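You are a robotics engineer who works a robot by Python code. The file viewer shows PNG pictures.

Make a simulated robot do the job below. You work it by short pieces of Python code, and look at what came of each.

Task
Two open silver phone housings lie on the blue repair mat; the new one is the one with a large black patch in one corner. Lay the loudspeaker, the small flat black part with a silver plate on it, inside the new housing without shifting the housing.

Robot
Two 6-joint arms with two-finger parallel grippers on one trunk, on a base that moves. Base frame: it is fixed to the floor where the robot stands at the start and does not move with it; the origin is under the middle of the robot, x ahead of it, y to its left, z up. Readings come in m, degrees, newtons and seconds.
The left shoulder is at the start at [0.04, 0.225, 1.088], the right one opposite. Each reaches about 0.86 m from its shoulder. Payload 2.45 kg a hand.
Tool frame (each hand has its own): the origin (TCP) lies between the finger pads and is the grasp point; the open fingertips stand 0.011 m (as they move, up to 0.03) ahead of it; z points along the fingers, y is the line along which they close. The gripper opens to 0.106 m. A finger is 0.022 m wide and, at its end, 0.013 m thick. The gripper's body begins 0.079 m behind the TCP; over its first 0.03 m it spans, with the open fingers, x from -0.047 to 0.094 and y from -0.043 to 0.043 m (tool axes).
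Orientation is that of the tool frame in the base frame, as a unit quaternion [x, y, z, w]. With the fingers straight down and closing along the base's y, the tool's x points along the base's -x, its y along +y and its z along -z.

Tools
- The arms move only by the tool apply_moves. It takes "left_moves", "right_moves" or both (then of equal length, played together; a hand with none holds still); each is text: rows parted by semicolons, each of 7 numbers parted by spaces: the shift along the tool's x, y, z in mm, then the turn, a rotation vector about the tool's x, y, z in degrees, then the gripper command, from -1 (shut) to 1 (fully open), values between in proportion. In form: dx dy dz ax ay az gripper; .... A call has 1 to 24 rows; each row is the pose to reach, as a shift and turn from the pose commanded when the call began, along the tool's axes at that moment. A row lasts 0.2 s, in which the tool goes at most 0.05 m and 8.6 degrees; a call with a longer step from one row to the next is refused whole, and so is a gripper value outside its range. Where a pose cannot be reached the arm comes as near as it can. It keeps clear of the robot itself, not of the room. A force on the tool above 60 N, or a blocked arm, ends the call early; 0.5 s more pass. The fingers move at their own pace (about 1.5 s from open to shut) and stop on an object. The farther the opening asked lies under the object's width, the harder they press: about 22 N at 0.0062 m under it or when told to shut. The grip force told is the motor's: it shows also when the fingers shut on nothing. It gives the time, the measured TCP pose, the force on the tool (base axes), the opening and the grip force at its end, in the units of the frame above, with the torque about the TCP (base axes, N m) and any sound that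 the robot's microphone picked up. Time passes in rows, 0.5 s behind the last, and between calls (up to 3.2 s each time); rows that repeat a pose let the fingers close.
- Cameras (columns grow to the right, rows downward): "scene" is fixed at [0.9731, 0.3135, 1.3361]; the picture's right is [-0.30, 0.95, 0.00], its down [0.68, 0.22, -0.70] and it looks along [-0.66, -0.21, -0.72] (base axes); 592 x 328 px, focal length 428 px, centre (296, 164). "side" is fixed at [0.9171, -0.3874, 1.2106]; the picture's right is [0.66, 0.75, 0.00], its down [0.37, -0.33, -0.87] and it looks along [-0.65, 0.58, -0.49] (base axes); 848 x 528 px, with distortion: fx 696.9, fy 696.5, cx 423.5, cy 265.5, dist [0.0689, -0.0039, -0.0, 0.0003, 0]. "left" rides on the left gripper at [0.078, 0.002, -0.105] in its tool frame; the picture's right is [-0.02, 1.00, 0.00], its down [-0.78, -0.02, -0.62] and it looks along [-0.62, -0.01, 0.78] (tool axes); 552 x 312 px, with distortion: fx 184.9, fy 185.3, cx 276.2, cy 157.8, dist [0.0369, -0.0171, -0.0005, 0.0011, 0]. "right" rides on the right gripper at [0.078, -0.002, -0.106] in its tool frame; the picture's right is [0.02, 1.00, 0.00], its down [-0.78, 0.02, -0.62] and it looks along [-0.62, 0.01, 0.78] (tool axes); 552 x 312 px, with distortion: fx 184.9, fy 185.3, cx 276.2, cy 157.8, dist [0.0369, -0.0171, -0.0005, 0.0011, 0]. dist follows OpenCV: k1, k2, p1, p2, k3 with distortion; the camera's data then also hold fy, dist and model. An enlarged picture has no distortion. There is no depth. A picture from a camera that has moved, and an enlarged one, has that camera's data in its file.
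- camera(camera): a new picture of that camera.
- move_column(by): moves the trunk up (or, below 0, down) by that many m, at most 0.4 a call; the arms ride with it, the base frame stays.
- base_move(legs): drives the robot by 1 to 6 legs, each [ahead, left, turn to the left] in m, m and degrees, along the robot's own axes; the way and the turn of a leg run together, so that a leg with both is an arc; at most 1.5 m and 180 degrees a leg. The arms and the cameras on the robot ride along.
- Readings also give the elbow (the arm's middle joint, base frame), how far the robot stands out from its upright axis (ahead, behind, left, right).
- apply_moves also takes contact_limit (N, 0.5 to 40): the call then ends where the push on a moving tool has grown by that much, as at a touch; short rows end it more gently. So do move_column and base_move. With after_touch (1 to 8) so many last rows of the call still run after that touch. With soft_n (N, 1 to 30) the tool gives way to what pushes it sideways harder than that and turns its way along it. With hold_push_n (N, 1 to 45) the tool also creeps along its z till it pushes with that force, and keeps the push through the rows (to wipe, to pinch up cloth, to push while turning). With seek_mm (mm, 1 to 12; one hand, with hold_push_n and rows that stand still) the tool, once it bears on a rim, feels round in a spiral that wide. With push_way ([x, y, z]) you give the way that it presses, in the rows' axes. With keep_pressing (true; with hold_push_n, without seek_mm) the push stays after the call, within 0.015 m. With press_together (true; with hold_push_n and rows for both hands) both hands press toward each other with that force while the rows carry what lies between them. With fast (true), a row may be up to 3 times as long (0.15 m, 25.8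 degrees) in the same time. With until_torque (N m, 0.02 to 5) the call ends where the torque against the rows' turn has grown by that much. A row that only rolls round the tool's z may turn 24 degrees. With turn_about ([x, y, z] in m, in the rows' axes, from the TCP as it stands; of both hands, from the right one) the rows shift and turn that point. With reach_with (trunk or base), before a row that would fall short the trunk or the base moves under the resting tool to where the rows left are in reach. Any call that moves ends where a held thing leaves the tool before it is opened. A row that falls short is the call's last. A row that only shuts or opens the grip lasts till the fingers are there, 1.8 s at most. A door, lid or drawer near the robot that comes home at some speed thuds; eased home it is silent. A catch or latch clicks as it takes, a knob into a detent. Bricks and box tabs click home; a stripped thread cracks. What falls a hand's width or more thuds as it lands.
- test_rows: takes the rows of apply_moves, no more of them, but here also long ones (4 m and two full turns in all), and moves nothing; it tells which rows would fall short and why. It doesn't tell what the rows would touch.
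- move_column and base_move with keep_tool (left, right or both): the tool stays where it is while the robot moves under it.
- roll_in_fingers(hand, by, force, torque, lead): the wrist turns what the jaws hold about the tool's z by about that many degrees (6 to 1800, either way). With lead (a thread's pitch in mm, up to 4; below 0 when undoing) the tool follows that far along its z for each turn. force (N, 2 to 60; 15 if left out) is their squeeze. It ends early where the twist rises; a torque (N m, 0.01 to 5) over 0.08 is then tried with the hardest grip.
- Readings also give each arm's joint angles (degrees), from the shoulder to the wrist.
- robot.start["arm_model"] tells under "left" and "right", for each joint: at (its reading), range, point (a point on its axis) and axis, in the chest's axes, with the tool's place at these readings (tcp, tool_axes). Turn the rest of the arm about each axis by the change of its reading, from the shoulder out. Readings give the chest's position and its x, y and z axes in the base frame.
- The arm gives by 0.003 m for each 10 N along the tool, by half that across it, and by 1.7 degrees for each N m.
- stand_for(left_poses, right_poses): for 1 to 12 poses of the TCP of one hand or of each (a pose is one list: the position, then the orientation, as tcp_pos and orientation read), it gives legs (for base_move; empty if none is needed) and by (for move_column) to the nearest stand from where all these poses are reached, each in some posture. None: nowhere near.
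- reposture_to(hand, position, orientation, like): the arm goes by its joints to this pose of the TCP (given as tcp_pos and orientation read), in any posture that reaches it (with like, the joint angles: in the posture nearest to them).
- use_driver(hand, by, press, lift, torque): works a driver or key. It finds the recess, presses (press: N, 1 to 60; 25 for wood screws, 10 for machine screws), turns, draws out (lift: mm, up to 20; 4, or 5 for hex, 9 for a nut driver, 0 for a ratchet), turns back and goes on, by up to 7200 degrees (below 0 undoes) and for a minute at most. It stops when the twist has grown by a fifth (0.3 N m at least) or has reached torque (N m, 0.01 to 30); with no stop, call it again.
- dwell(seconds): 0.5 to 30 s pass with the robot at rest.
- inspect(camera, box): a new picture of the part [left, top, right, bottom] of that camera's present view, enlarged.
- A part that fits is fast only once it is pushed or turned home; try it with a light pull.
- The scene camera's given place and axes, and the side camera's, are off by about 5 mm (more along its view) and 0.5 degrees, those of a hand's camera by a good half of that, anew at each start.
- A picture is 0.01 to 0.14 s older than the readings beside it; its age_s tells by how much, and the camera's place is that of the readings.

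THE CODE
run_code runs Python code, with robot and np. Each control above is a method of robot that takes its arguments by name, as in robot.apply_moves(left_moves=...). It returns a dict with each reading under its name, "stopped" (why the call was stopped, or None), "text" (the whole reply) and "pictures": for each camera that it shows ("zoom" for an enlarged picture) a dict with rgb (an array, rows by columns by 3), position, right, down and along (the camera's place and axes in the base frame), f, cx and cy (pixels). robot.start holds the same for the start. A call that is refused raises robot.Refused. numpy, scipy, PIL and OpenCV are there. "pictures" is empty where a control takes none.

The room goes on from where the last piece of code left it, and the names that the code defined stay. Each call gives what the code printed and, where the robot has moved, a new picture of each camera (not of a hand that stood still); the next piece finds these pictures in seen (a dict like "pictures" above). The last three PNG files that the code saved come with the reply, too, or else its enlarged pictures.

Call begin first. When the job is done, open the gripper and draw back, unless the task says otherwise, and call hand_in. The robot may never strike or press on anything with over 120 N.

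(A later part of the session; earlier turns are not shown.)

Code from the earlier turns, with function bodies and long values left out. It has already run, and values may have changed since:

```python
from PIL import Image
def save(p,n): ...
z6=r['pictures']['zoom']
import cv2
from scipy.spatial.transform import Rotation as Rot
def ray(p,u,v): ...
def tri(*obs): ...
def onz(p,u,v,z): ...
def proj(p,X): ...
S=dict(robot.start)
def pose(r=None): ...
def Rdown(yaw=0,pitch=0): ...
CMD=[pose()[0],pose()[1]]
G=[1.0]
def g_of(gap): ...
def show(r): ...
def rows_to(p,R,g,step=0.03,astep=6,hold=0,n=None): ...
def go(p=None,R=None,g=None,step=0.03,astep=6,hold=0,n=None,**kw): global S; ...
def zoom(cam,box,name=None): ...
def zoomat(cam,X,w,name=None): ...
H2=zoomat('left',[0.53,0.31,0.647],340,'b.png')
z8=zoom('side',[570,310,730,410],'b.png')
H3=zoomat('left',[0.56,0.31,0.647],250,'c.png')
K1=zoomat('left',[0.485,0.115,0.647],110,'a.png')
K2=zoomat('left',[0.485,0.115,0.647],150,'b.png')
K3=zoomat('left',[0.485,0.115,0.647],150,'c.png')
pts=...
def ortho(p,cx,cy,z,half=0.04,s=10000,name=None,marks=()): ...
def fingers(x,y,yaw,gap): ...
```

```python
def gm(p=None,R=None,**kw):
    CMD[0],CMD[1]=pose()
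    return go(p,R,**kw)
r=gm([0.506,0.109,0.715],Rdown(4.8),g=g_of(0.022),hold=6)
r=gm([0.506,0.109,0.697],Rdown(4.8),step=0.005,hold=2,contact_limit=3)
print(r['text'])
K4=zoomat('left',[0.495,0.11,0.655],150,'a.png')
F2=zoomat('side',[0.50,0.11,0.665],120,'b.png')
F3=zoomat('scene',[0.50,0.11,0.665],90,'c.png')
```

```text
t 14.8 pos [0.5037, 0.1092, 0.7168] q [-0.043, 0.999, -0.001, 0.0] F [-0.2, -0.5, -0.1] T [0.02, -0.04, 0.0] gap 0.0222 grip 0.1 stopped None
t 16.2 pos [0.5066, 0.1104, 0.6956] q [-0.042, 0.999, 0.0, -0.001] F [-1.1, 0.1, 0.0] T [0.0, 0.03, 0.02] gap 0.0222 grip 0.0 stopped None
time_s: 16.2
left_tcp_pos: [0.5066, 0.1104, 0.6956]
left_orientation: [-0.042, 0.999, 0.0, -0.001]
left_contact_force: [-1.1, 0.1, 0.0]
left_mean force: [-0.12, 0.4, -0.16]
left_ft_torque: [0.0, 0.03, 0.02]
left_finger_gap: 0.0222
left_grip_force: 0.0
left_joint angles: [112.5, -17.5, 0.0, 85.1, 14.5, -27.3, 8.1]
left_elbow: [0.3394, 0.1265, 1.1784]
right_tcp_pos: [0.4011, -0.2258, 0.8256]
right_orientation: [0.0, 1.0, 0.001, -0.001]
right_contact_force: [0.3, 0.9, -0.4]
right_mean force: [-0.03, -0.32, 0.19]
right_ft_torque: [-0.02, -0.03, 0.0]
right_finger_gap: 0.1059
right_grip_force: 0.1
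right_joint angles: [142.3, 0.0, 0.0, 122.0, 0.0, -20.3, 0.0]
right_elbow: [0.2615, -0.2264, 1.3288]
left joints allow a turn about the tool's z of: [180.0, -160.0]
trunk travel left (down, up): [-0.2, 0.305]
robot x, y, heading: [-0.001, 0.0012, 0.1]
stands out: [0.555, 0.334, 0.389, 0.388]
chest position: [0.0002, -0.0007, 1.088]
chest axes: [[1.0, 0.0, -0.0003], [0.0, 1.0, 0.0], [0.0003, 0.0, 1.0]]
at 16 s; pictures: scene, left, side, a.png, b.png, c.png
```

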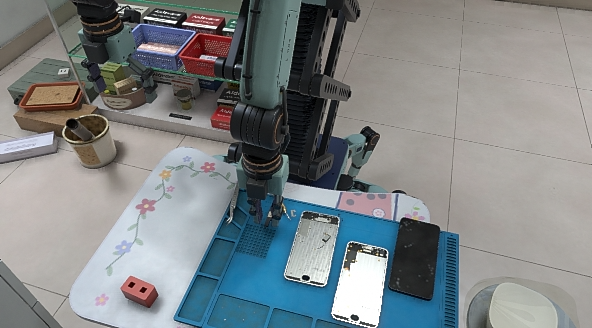

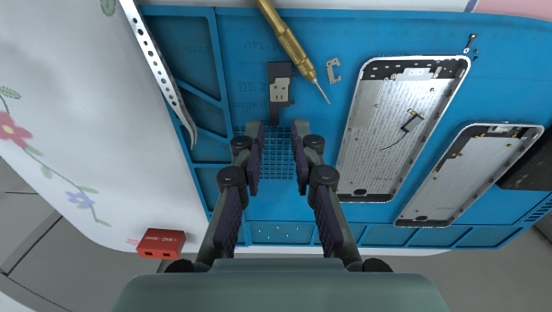

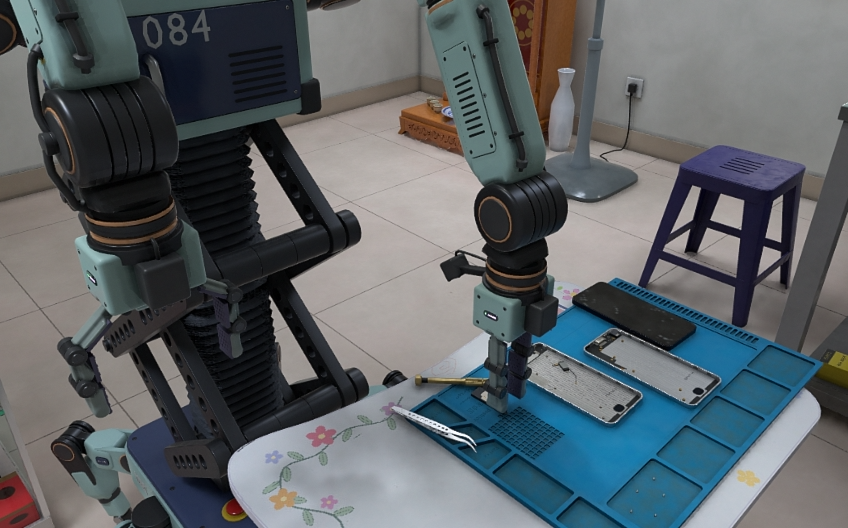

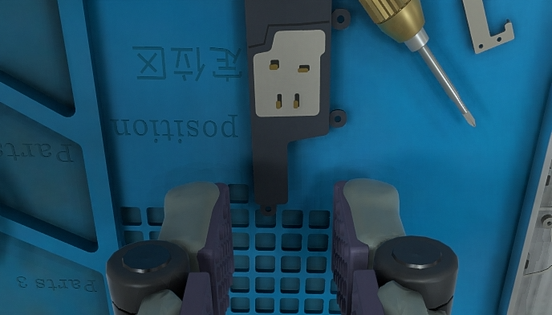

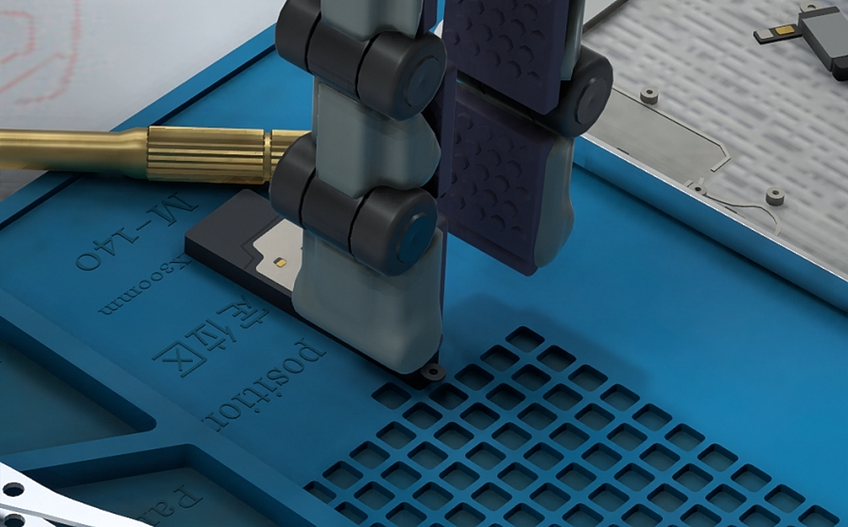

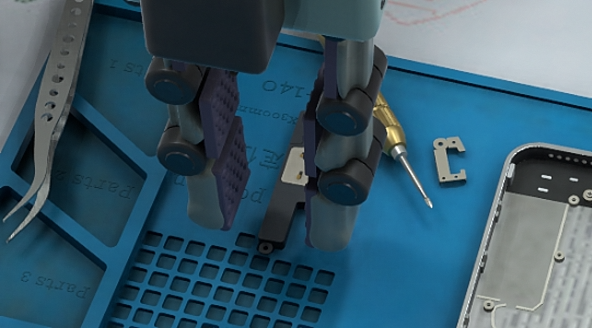

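```python
print('lug',tri((F2,433,372),(F3,266,247)))
print('drv',onz(F3,431,207,0.652))
print('tip +y',tri((F2,530,276),(F3,306,247)))
print('tip -y',tri((F2,437,366),(F3,225,229)))
p,R=pose()
for dz in (0.02,0.025,0.03):
    print(dz,[R.inv().apply(onz(K4,u,v,p[2]-dz)-p) for u,v in [(224,182),(338,182)]])
for u,v in [(268,209),(255,203),(286,203),(288,143),(329,134),(339,118)]:
    X=onz(K4,u,v,0.655);print(X,R.inv().apply(X-p))
print(tri((K4,268,209),(K1,252,291),(K2,251,275),(K3,258,256)))
print(tri((K4,339,118),(K1,315,175),(K2,311,170),(K3,310,175)))
```

```text
lug (array([0.512 , 0.1048, 0.6474]), [4.9, 4.9])
drv [0.4921 0.1494 0.652 ]
tip +y (array([0.5184, 0.1206, 0.6631]), [5.2, 5.2])
tip -y (array([0.5197, 0.0952, 0.6606]), [3.8, 3.8])
0.02 [array([ 0.0159, -0.0099,  0.02  ]), array([0.0154, 0.0128, 0.02  ])]
0.025 [array([ 0.0134, -0.0104,  0.025 ]), array([0.0128, 0.0133, 0.025 ])]
0.03 [array([ 0.0108, -0.0109,  0.03  ]), array([0.0103, 0.0137, 0.03  ])]
[0.5085 0.1087 0.655 ] [-0.0018 -0.0019  0.0406]
[0.5071 0.1055 0.655 ] [-0.0001 -0.0049  0.0406]
[0.5066 0.1129 0.655 ] [-0.0003  0.0025  0.0406]
[0.4916 0.1123 0.655 ] [0.0147 0.0031 0.0406]
[0.4889 0.1212 0.655 ] [0.0166 0.0123 0.0406]
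[0.4851 0.123  0.655 ] [0.0203 0.0144 0.0406]
(array([0.5107, 0.1086, 0.653 ]), [1.0, 0.5, 0.5, 1.0])
(array([0.4874, 0.1231, 0.6516]), [0.9, 0.5, 0.5, 0.7])
at 16 s; pictures: none, as the robot has not moved
```

```python
def rel(d,**kw):
    CMD[0],CMD[1]=pose()
    return go(CMD[0]+np.array(d,float),CMD[1],**kw)
r=rel([-0.0003,-0.0022,-0.006],step=0.003,hold=2,contact_limit=3)
r=rel([0,0,-0.017],step=0.0008,contact_limit=2)
K5=zoomat('left',[0.495,0.11,0.655],150,'a.png')
F4=zoomat('side',[0.50,0.11,0.66],120,'b.png')
F5=zoomat('scene',[0.50,0.11,0.66],90,'c.png')
```

```text
t 17.4 pos [0.5067, 0.108, 0.6887] q [-0.042, 0.999, 0.0, 0.0] F [-0.1, -0.2, -0.6] T [0.0, 0.01, 0.02] gap 0.0222 grip 0.1 stopped None
time_s: 21.5
left_tcp_pos: [0.5052, 0.1074, 0.6792]
left_orientation: [-0.042, 0.999, 0.0, 0.0]
left_contact_force: [0.4, 0.3, 0.2]
left_ft_torque: [-0.01, 0.01, -0.02]
left_finger_gap: 0.0222
left_grip_force: 0.1
left_joint angles: [109.8, -17.4, 0.0, 83.2, 13.2, -26.4, 9.4]
left_elbow: [0.3389, 0.1268, 1.1669]
right_tcp_pos: [0.4008, -0.2258, 0.8257]
right_orientation: [0.0, 1.0, 0.001, -0.001]
right_contact_force: [-0.2, -0.2, 0.3]
right_ft_torque: [0.02, -0.02, 0.0]
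right_finger_gap: 0.1059
right_grip_force: 0.0
right_joint angles: [142.3, 0.0, 0.0, 122.0, 0.0, -20.4, 0.0]
right_elbow: [0.2601, -0.2256, 1.3269]
left joints allow a turn about the tool's z of: [180.0, -160.0]
trunk travel left (down, up): [-0.2, 0.305]
robot x, y, heading: [-0.001, 0.0012, 0.1]
stands out: [0.555, 0.334, 0.389, 0.388]
chest position: [-0.0001, -0.0007, 1.088]
chest axes: [[1.0, 0.0, 0.0], [0.0, 1.0, 0.0], [0.0, 0.0, 1.0]]
stopped in row 18 (left hand): the force on the tool changed by as much as was asked; the commanded pose now lies on the row's line, as far along as the tool got
t 21.5 pos [0.5052, 0.1074, 0.6792] q [-0.042, 0.999, 0.0, 0.0] F [0.4, 0.3, 0.2] T [-0.01, 0.01, -0.02] gap 0.0222 grip 0.1 stopped stopped in row 18 (left hand): the force on the tool changed by as much as was asked; the commanded pose now lies on the row's line, as far along as the tool got
at 21 s; pictures: scene, left, side, a.png, b.png, c.png
```

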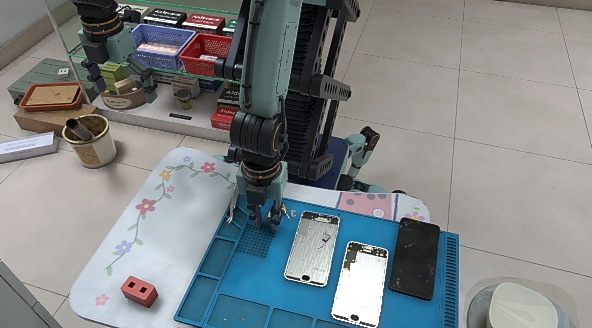

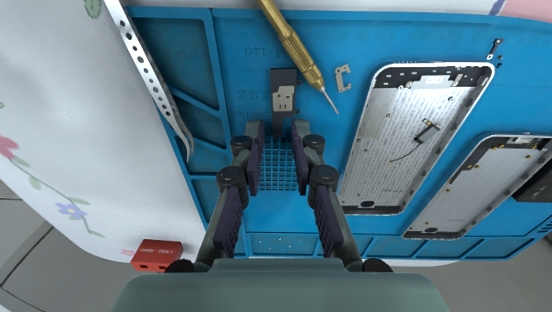

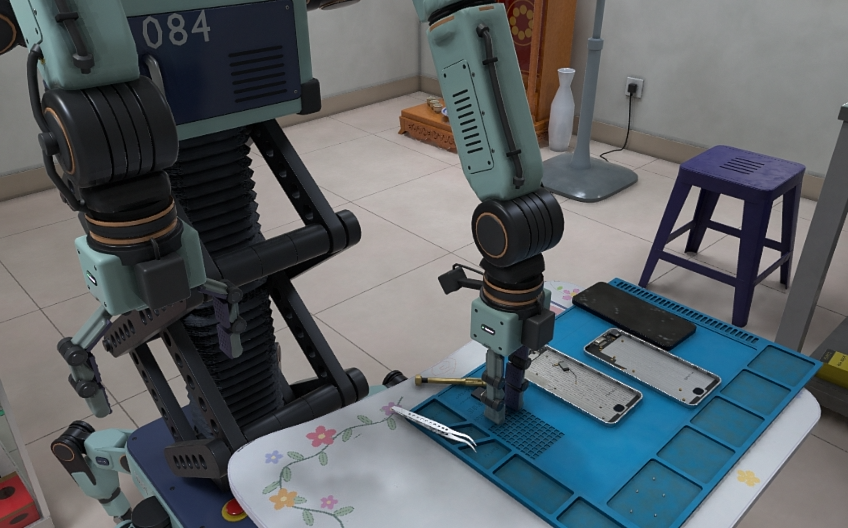

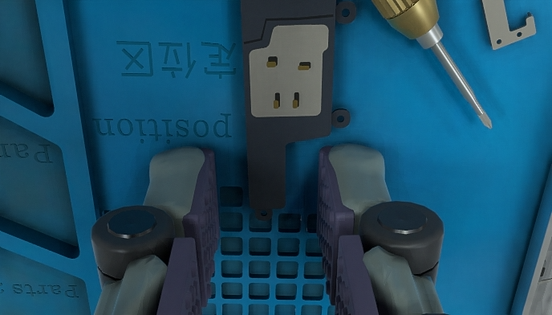

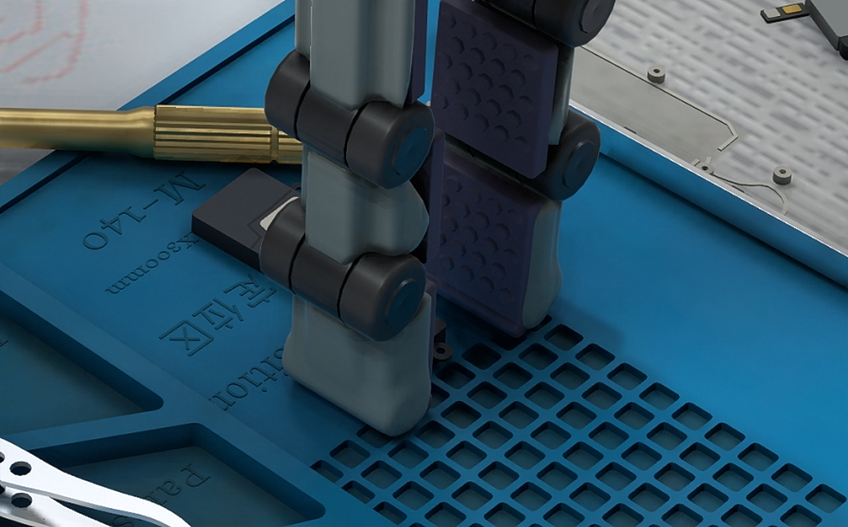

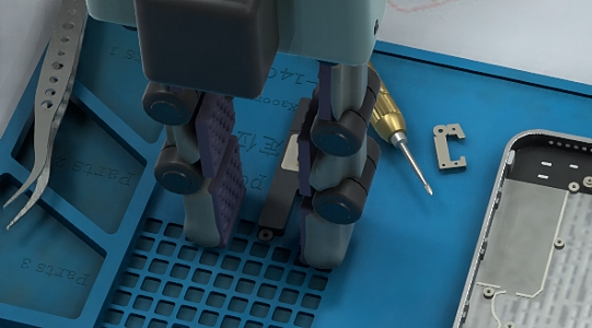

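```python
r=rel([0,0,0.0005],hold=1)
gs=list(np.linspace(0.020,0.003,10))+[0.003]*4
r=robot.apply_moves(left_moves='; '.join('0 0 0 0 0 0 %.4f'%g_of(x) for x in gs)); S=r; G[0]=g_of(0.003); show(r); print(r['text'])
K6=zoomat('left',[0.495,0.11,0.655],150,'a.png')
F6=zoomat('side',[0.50,0.11,0.66],120,'b.png')
F7=zoomat('scene',[0.50,0.11,0.66],90,'c.png')
```

```text
t 21.9 pos [0.5052, 0.1074, 0.6792] q [-0.042, 0.999, 0.0, -0.001] F [-0.6, 0.1, 0.2] T [0.01, -0.03, -0.04] gap 0.0221 grip 0.0 stopped None
t 25.9 pos [0.5047, 0.1071, 0.6793] q [-0.042, 0.999, 0.0, 0.0] F [-0.7, -0.6, -1.1] T [-0.01, -0.01, -0.01] gap 0.0077 grip 16.9 stopped None
time_s: 25.9
left_tcp_pos: [0.5047, 0.1071, 0.6793]
left_orientation: [-0.042, 0.999, 0.0, 0.0]
left_contact_force: [-0.7, -0.6, -1.1]
left_mean force: [0.05, 0.05, 0.1]
left_ft_torque: [-0.01, -0.01, -0.01]
left_finger_gap: 0.0077
left_grip_force: 16.9
left_joint angles: [109.8, -17.5, 0.0, 83.4, 13.3, -26.2, 9.4]
left_elbow: [0.3425, 0.1257, 1.1677]
right_tcp_pos: [0.4008, -0.2258, 0.8257]
right_orientation: [0.0, 1.0, 0.001, -0.001]
right_contact_force: [0.5, 0.4, 0.3]
right_mean force: [-0.07, 0.08, 0.06]
right_ft_torque: [0.0, -0.01, 0.05]
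right_finger_gap: 0.1059
right_grip_force: 0.1
right_joint angles: [142.3, 0.0, 0.0, 122.0, 0.0, -20.4, 0.0]
right_elbow: [0.2637, -0.2259, 1.3273]
left joints allow a turn about the tool's z of: [180.0, -160.0]
trunk travel left (down, up): [-0.2, 0.305]
robot x, y, heading: [-0.001, 0.0012, 0.1]
stands out: [0.554, 0.334, 0.389, 0.388]
chest position: [-0.0001, -0.0007, 1.088]
chest axes: [[1.0, 0.0, 0.0], [0.0, 1.0, 0.0], [0.0, 0.0, 1.0]]
at 26 s; pictures: scene, left, side, a.png, b.png, c.png
```

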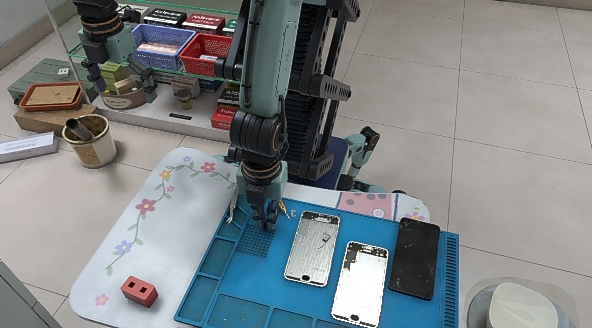

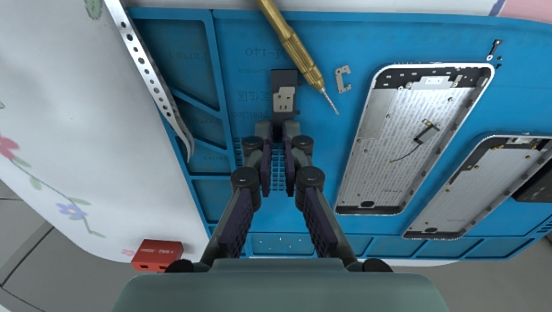

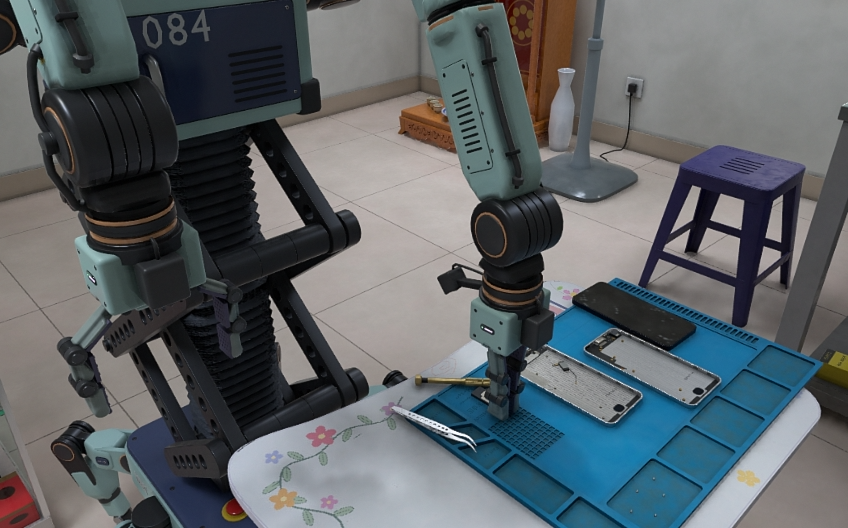

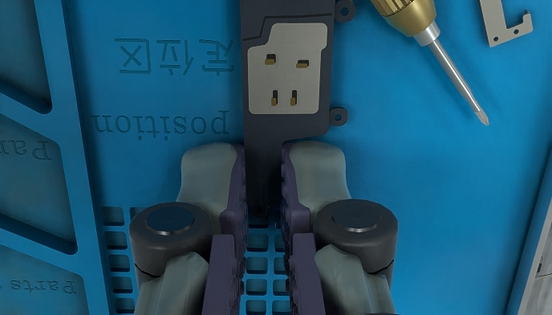

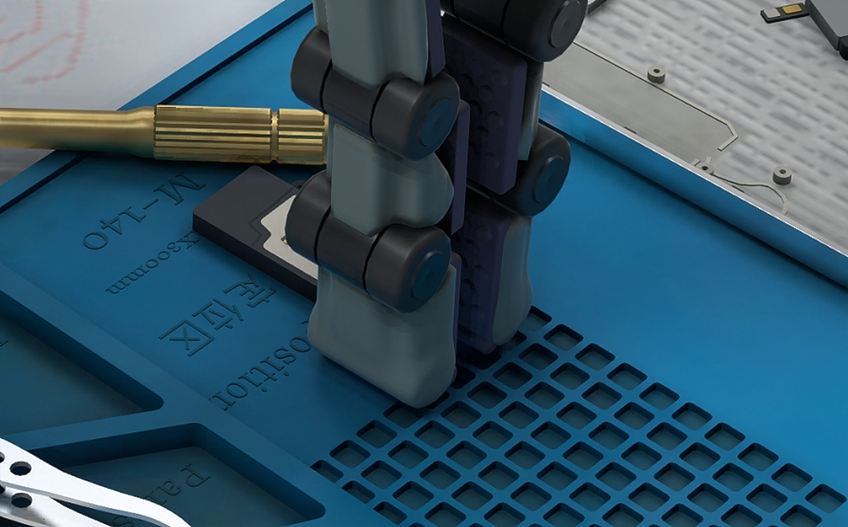

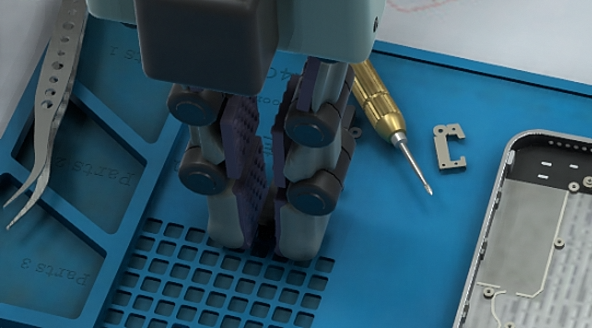

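```python
r=rel([0.003,-0.002,0.002],step=0.0015)
r=rel([0.003,0,0.025],step=0.004,hold=2)
K7=zoom('left',[205,50,355,135],'a.png')
F8=zoomat('side',[0.50,0.11,0.68],120,'b.png')
F9=zoomat('scene',[0.50,0.11,0.68],90,'c.png')
```

```text
t 26.7 pos [0.5093, 0.1063, 0.6797] q [-0.042, 0.999, 0.001, -0.001] F [0.1, 0.1, -0.1] T [0.01, 0.0, -0.04] gap 0.0077 grip 17.1 stopped None
t 28.7 pos [0.5119, 0.1051, 0.7068] q [-0.042, 0.999, 0.0, 0.0] F [0.4, 0.2, -0.2] T [0.0, 0.03, -0.03] gap 0.0077 grip 17.4 stopped None
at 29 s; pictures: scene, left, side, a.png, b.png, c.png
```

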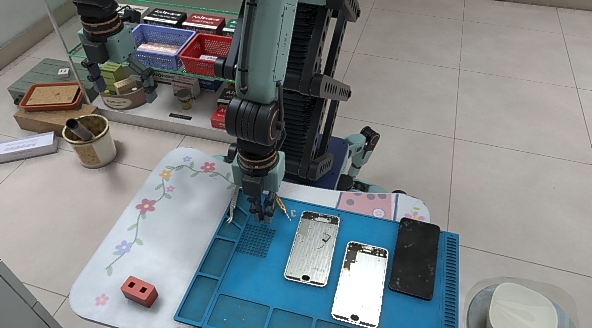

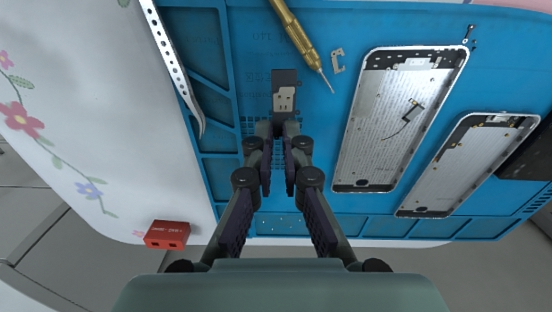

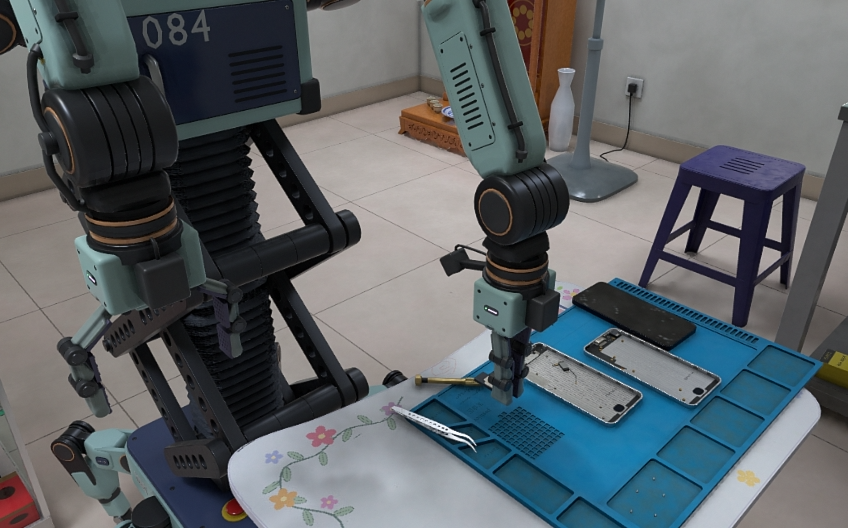

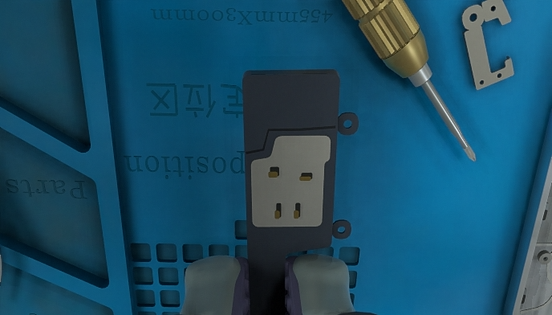

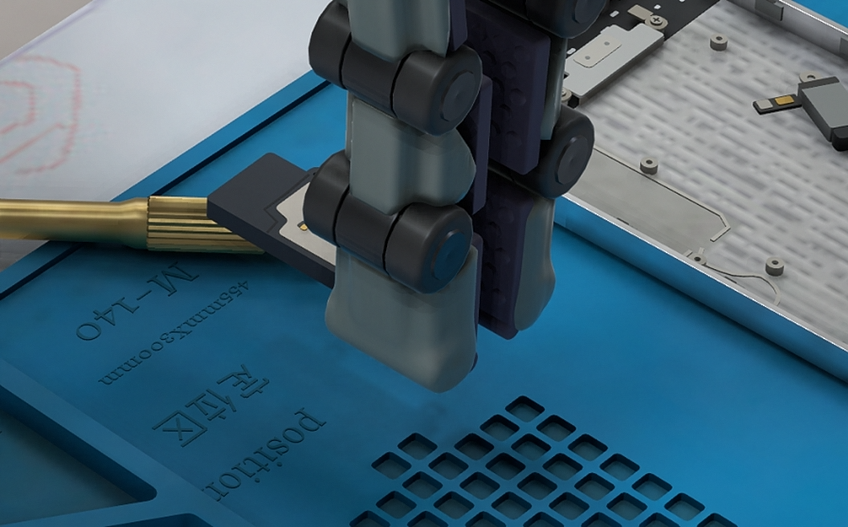

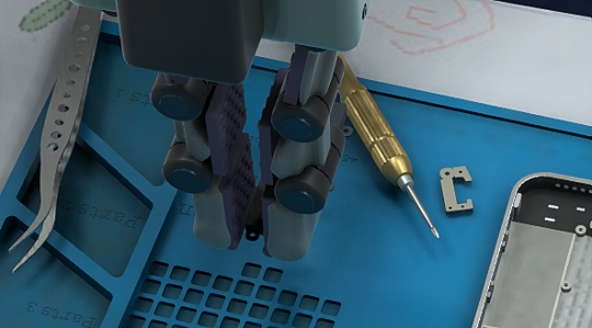

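```python
r=rel([0.005,0,0.03],step=0.008)
for u,v in [(315,95),(241,120),(243,166),(263,233),(246,86)]: print(onz(H3,u,v,0.654))
r=gm([0.605,0.315,0.735],Rdown(4.8),step=0.015,hold=2)
H4=zoomat('left',[0.575,0.315,0.654],230,'a.png')
ortho(H4,0.575,0.315,0.654,half=0.09,s=5000,name='b.png')
z9=zoom('side',[570,310,730,410],'c.png')
```

```text
t 30.0 pos [0.5168, 0.1046, 0.7381] q [-0.042, 0.999, 0.001, 0.0] F [0.0, -0.4, 0.6] T [-0.02, -0.02, 0.02] gap 0.0077 grip 17.5 stopped None
[0.5155 0.3321 0.654 ]
[0.5301 0.2884 0.654 ]
[0.5622 0.2874 0.654 ]
[0.6196 0.2983 0.654 ]
[0.5093 0.2927 0.654 ]
t 33.6 pos [0.6063, 0.3155, 0.7322] q [-0.042, 0.999, 0.0, -0.001] F [0.0, -1.2, -0.3] T [0.0, -0.01, -0.01] gap 0.0077 grip 17.6 stopped None
at 34 s; pictures: scene, left, side, a.png, b.png, c.png
```

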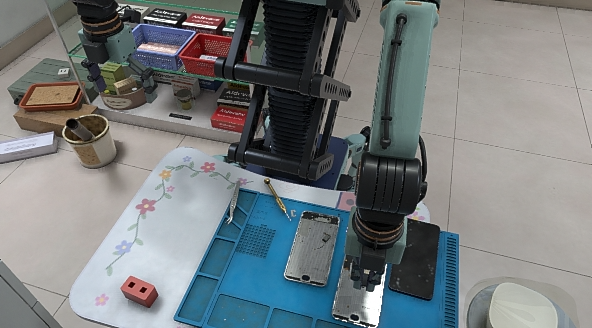

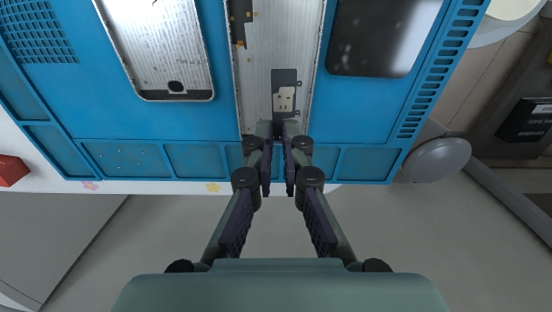

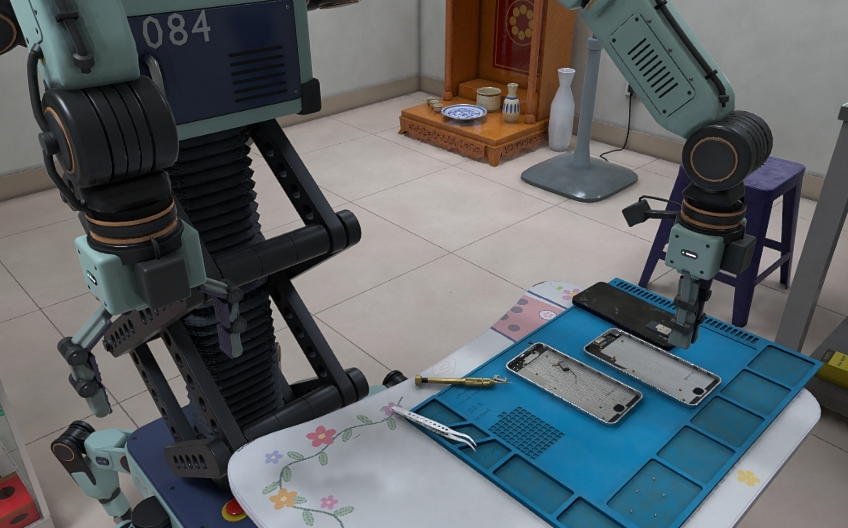

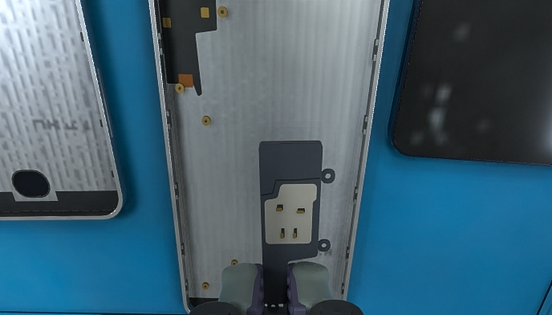

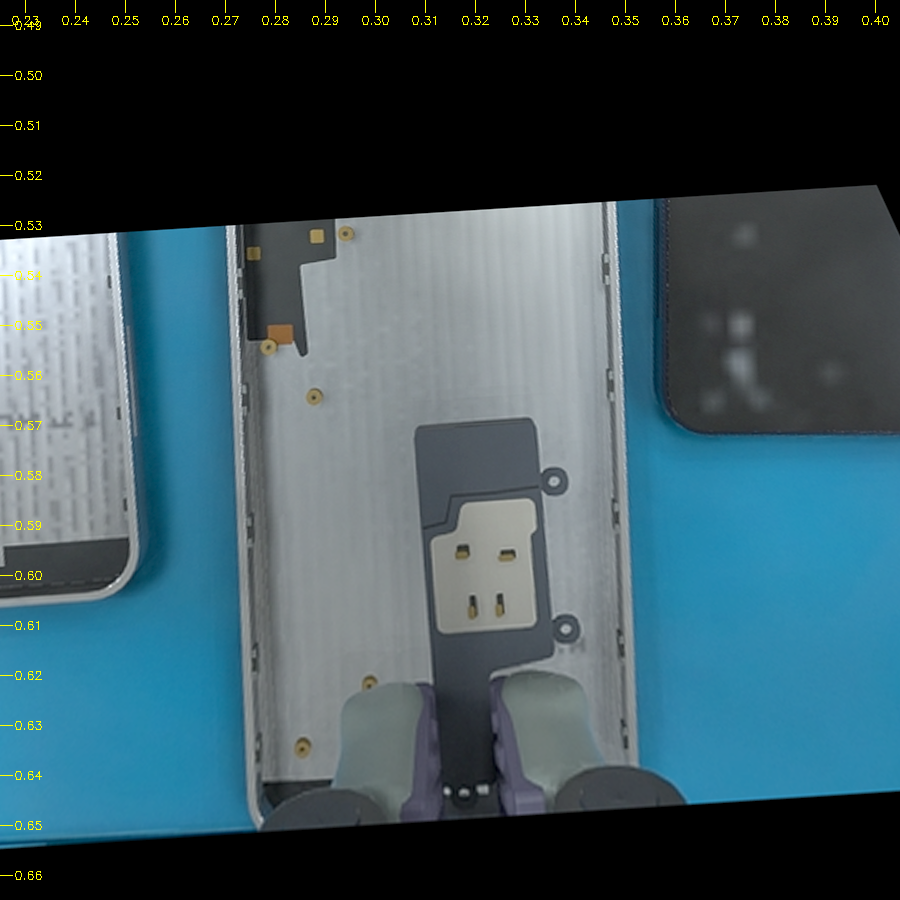

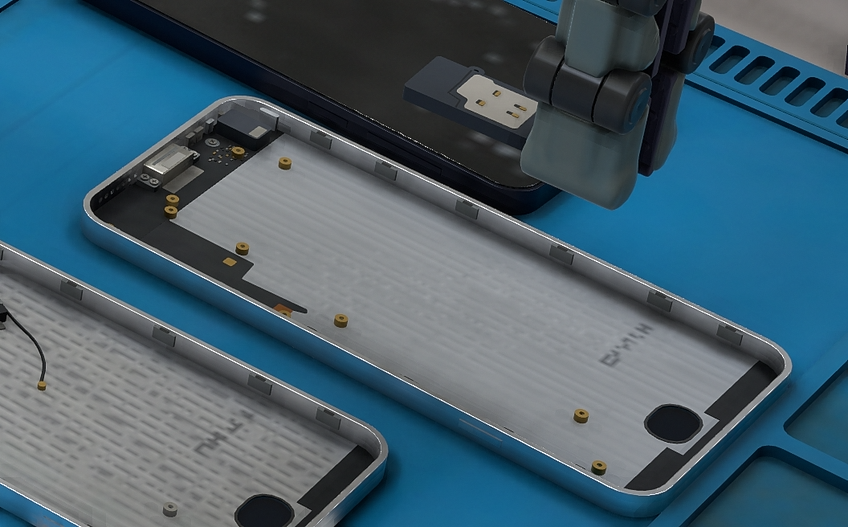

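```python
r=gm([0.592,0.309,0.71],Rdown(2.1),step=0.008,hold=2)
r=gm([0.592,0.309,0.693],Rdown(2.1),step=0.003,hold=2,contact_limit=3)
H5=zoom('left',[180,20,380,160],'a.png')
z10=zoom('side',[570,310,730,410],'b.png')
z11=zoom('scene',[300,235,430,328],'c.png')
```

```text
t 34.9 pos [0.5909, 0.3079, 0.7116] q [-0.017, 1.0, -0.001, 0.0] F [-0.7, -0.5, 0.5] T [-0.04, 0.0, -0.01] gap 0.0077 grip 17.4 stopped None
t 36.9 pos [0.5929, 0.3099, 0.6931] q [-0.017, 1.0, -0.001, 0.0] F [-0.3, 0.6, 1.1] T [0.03, 0.0, -0.01] gap 0.0077 grip 17.3 stopped None
at 37 s; pictures: scene, left, side, a.png, b.png, c.png
```

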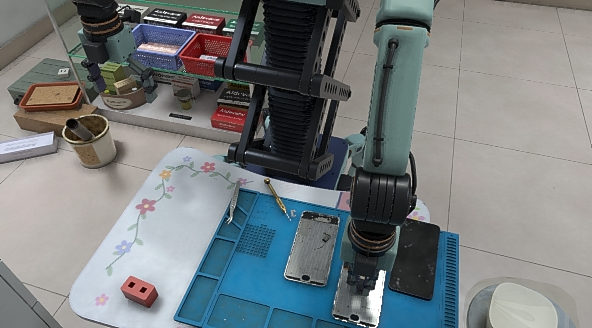

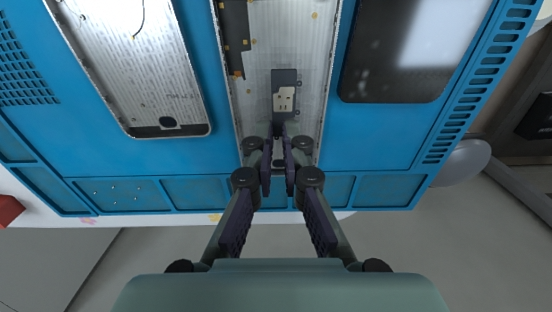

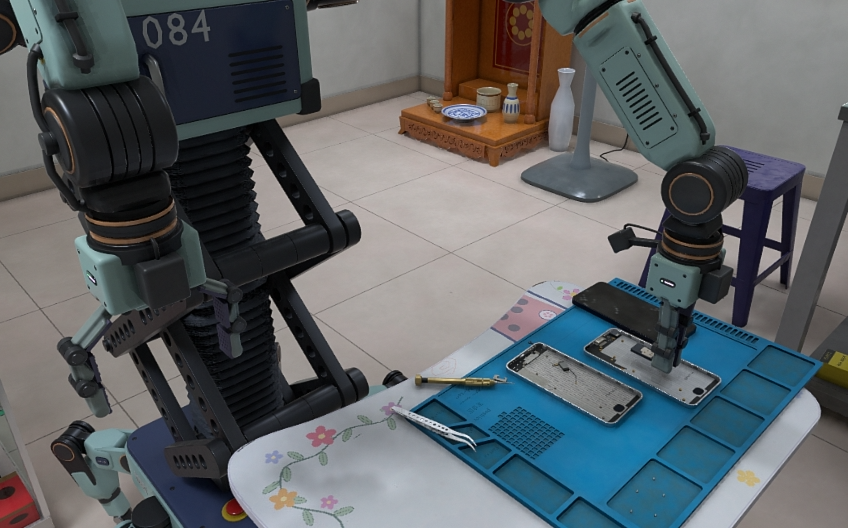

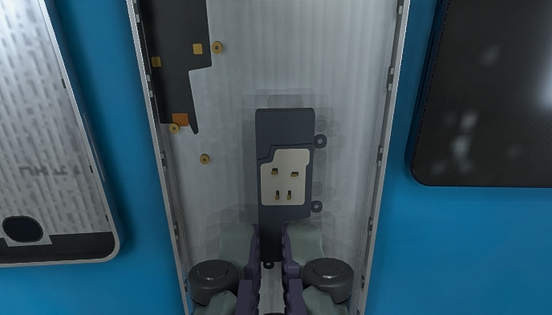

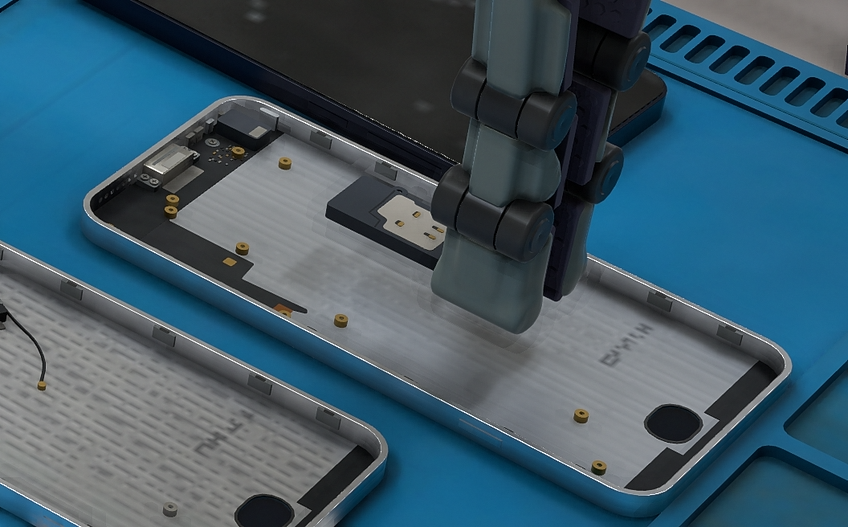

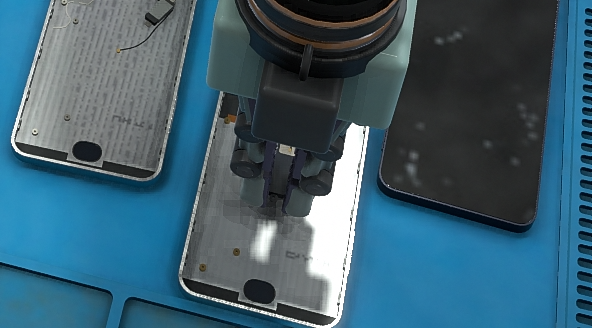

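```python
r=rel([0,0,-0.008],step=0.001,hold=2,contact_limit=2)
if not r['stopped']:
    dz=0.6790-pose()[0][2]
    r=rel([0,0,dz],step=0.0004,hold=3,contact_limit=1.5)
r=robot.dwell(seconds=1); S=r; show(r); print(r.get('left_mean force'))
H6=zoom('left',[180,20,380,160],'a.png')
z12=zoom('side',[570,310,730,410],'b.png')
z13=zoom('side',[615,345,695,395],'c.png')
```

```text
t 39.3 pos [0.5931, 0.3103, 0.6843] q [-0.017, 1.0, -0.001, 0.0] F [0.2, 0.5, -0.1] T [0.02, -0.02, 0.07] gap 0.0077 grip 17.3 stopped None
t 42.9 pos [0.5921, 0.3102, 0.6804] q [-0.016, 1.0, 0.0, 0.0] F [0.6, -0.3, 0.3] T [-0.02, 0.04, -0.05] gap 0.0077 grip 17.6 stopped None
t 43.9 pos [0.5921, 0.3102, 0.6804] q [-0.016, 1.0, 0.0, 0.0] F [-0.2, -0.2, 0.6] T [0.03, 0.07, -0.03] gap 0.0077 grip 17.2 stopped None
[-0.08, 0.11, 0.37]
at 44 s; pictures: scene, left, side, a.png, b.png, c.png
```

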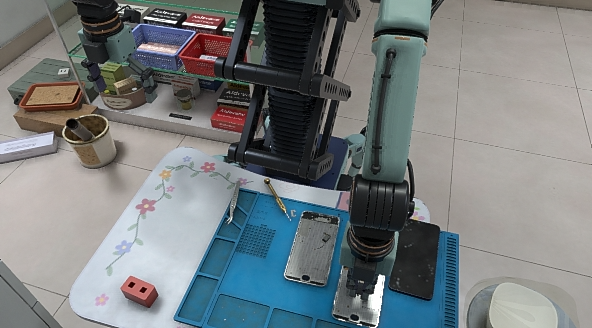

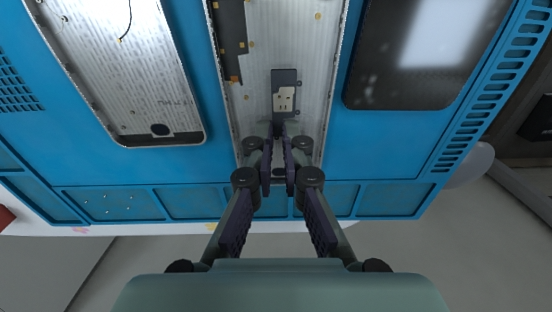

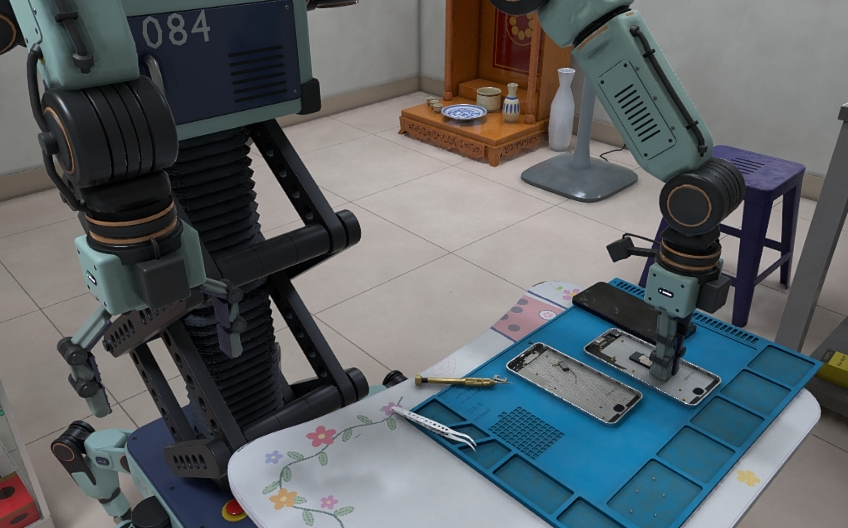

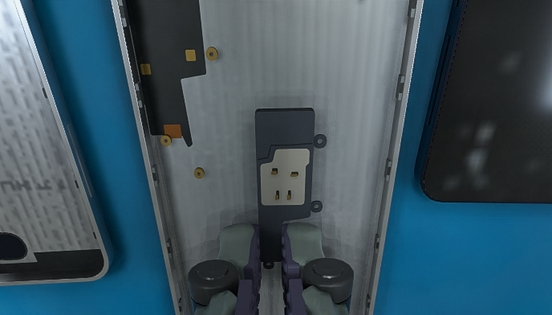

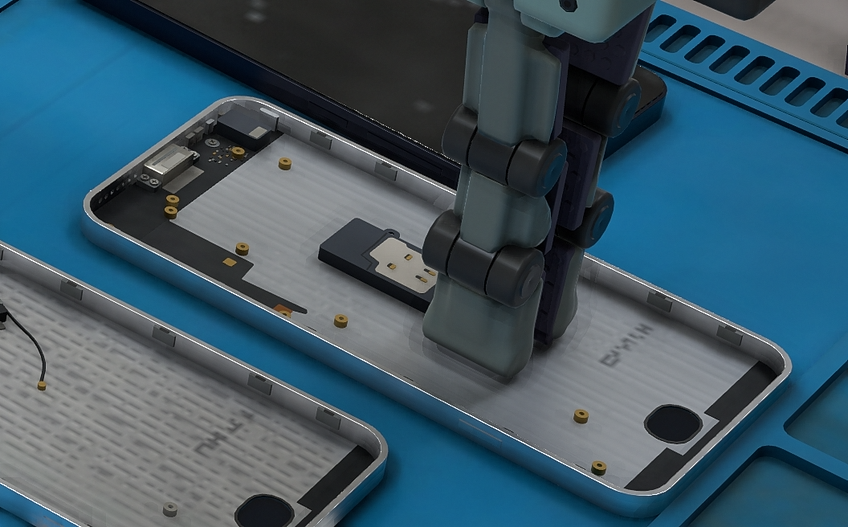

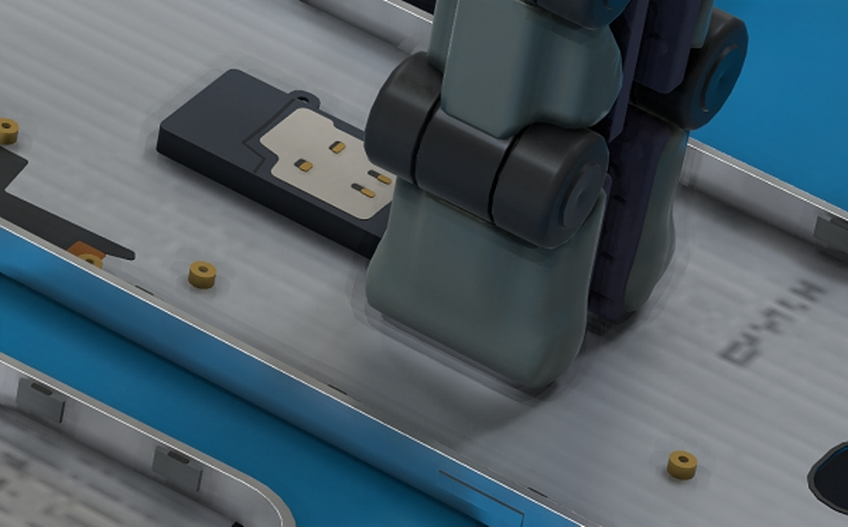

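```python
gs=list(np.linspace(0.0065,0.017,8))+[0.017]*3
r=robot.apply_moves(left_moves='; '.join('0 0 0 0 0 0 %.4f'%g_of(x) for x in gs)); S=r; G[0]=g_of(0.017); show(r)
H7=zoom('left',[180,20,380,160],'a.png')
z14=zoom('side',[570,310,730,410],'b.png')
```

```text
t 46.3 pos [0.592, 0.3101, 0.6803] q [-0.016, 1.0, 0.0, 0.0] F [0.1, -1.1, 2.6] T [-0.02, 0.02, -0.03] gap 0.0155 grip 0.0 stopped None
at 46 s; pictures: scene, left, side, a.png, b.png
```

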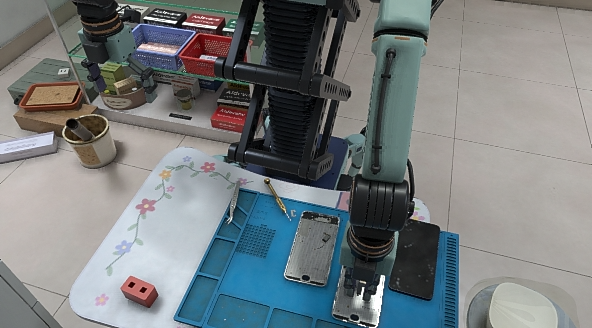

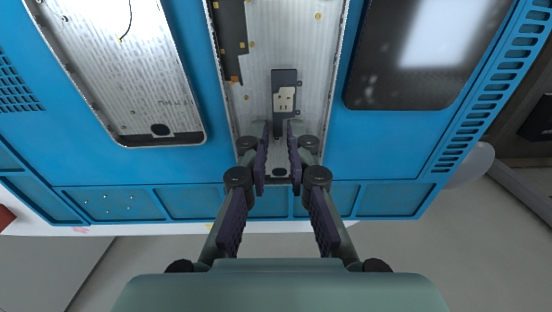

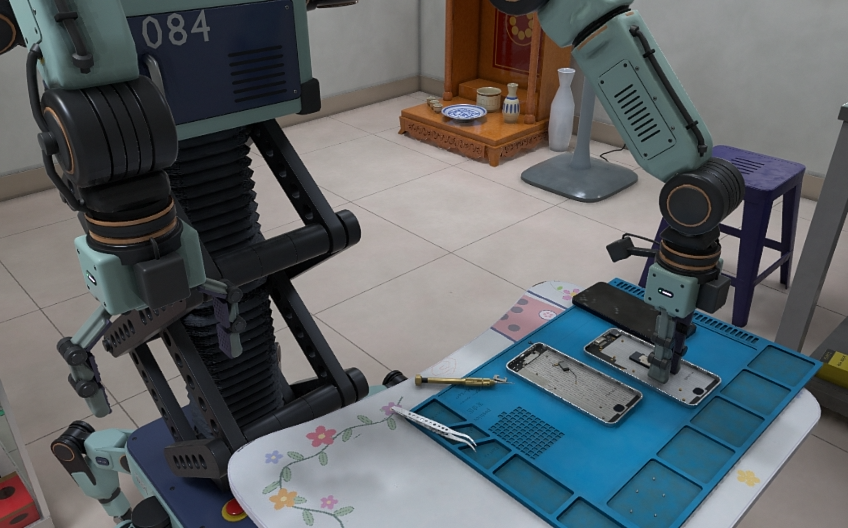

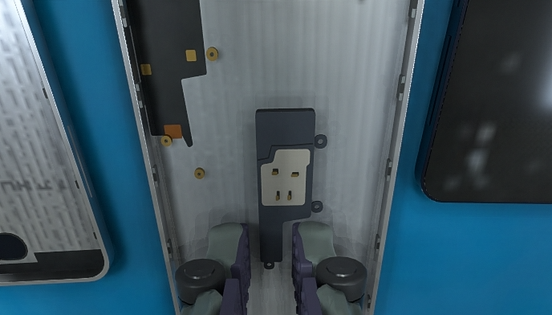

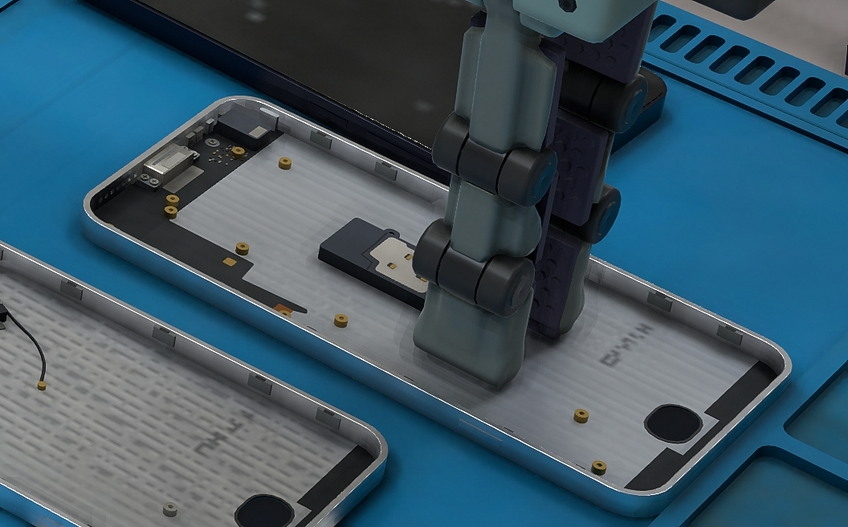

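```python
r=rel([0,0,0.02],step=0.003)
r=rel([0,0,0.08],step=0.02)
r=gm([0.50,0.38,0.90],Rdown(0),g=1.0,step=0.025,hold=3)
r=robot.dwell(seconds=3); S=r; show(r)
z15=zoom('side',[570,310,730,410],'a.png')
z16=zoom('scene',[220,170,450,328],'b.png')
z17=zoom('side',[440,350,560,440],'c.png')
for u,v in [(285,162),(242,247),(341,320),(581,414),(599,466)]:
    t=z8['rgb'][v-12:v+13,u-12:u+13]; w=z15['rgb'][v-25:v+26,u-25:u+26]
    m=cv2.matchTemplate(w,t,cv2.TM_CCOEFF_NORMED); j=np.unravel_index(m.argmax(),m.shape); print('post shift px',j[1]-13,j[0]-13,round(float(m.max()),2))
```

```text
t 48.2 pos [0.5924, 0.3105, 0.6994] q [-0.016, 1.0, 0.0, 0.0] F [0.4, -0.5, 0.1] T [0.0, 0.01, 0.0] gap 0.0164 grip 0.0 stopped None
t 49.4 pos [0.5917, 0.3111, 0.7802] q [-0.018, 1.0, 0.001, 0.001] F [-0.5, -0.6, -0.4] T [0.0, -0.01, 0.01] gap 0.0164 grip 0.0 stopped None
t 51.8 pos [0.4997, 0.3778, 0.8987] q [0.001, 1.0, -0.002, 0.001] F [-0.3, -0.4, 0.4] T [0.02, -0.01, -0.01] gap 0.1054 grip 0.0 stopped None
t 54.8 pos [0.5, 0.3783, 0.8985] q [0.001, 1.0, -0.002, 0.001] F [0.4, -0.1, -0.3] T [-0.01, -0.02, 0.0] gap 0.1054 grip 0.0 stopped None
post shift px 0 0 1.0
post shift px 0 0 1.0
post shift px 0 0 0.99
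post shift px 0 0 1.0
post shift px 0 0 1.0
at 55 s; pictures: scene, left, side, a.png, b.png, c.png
```

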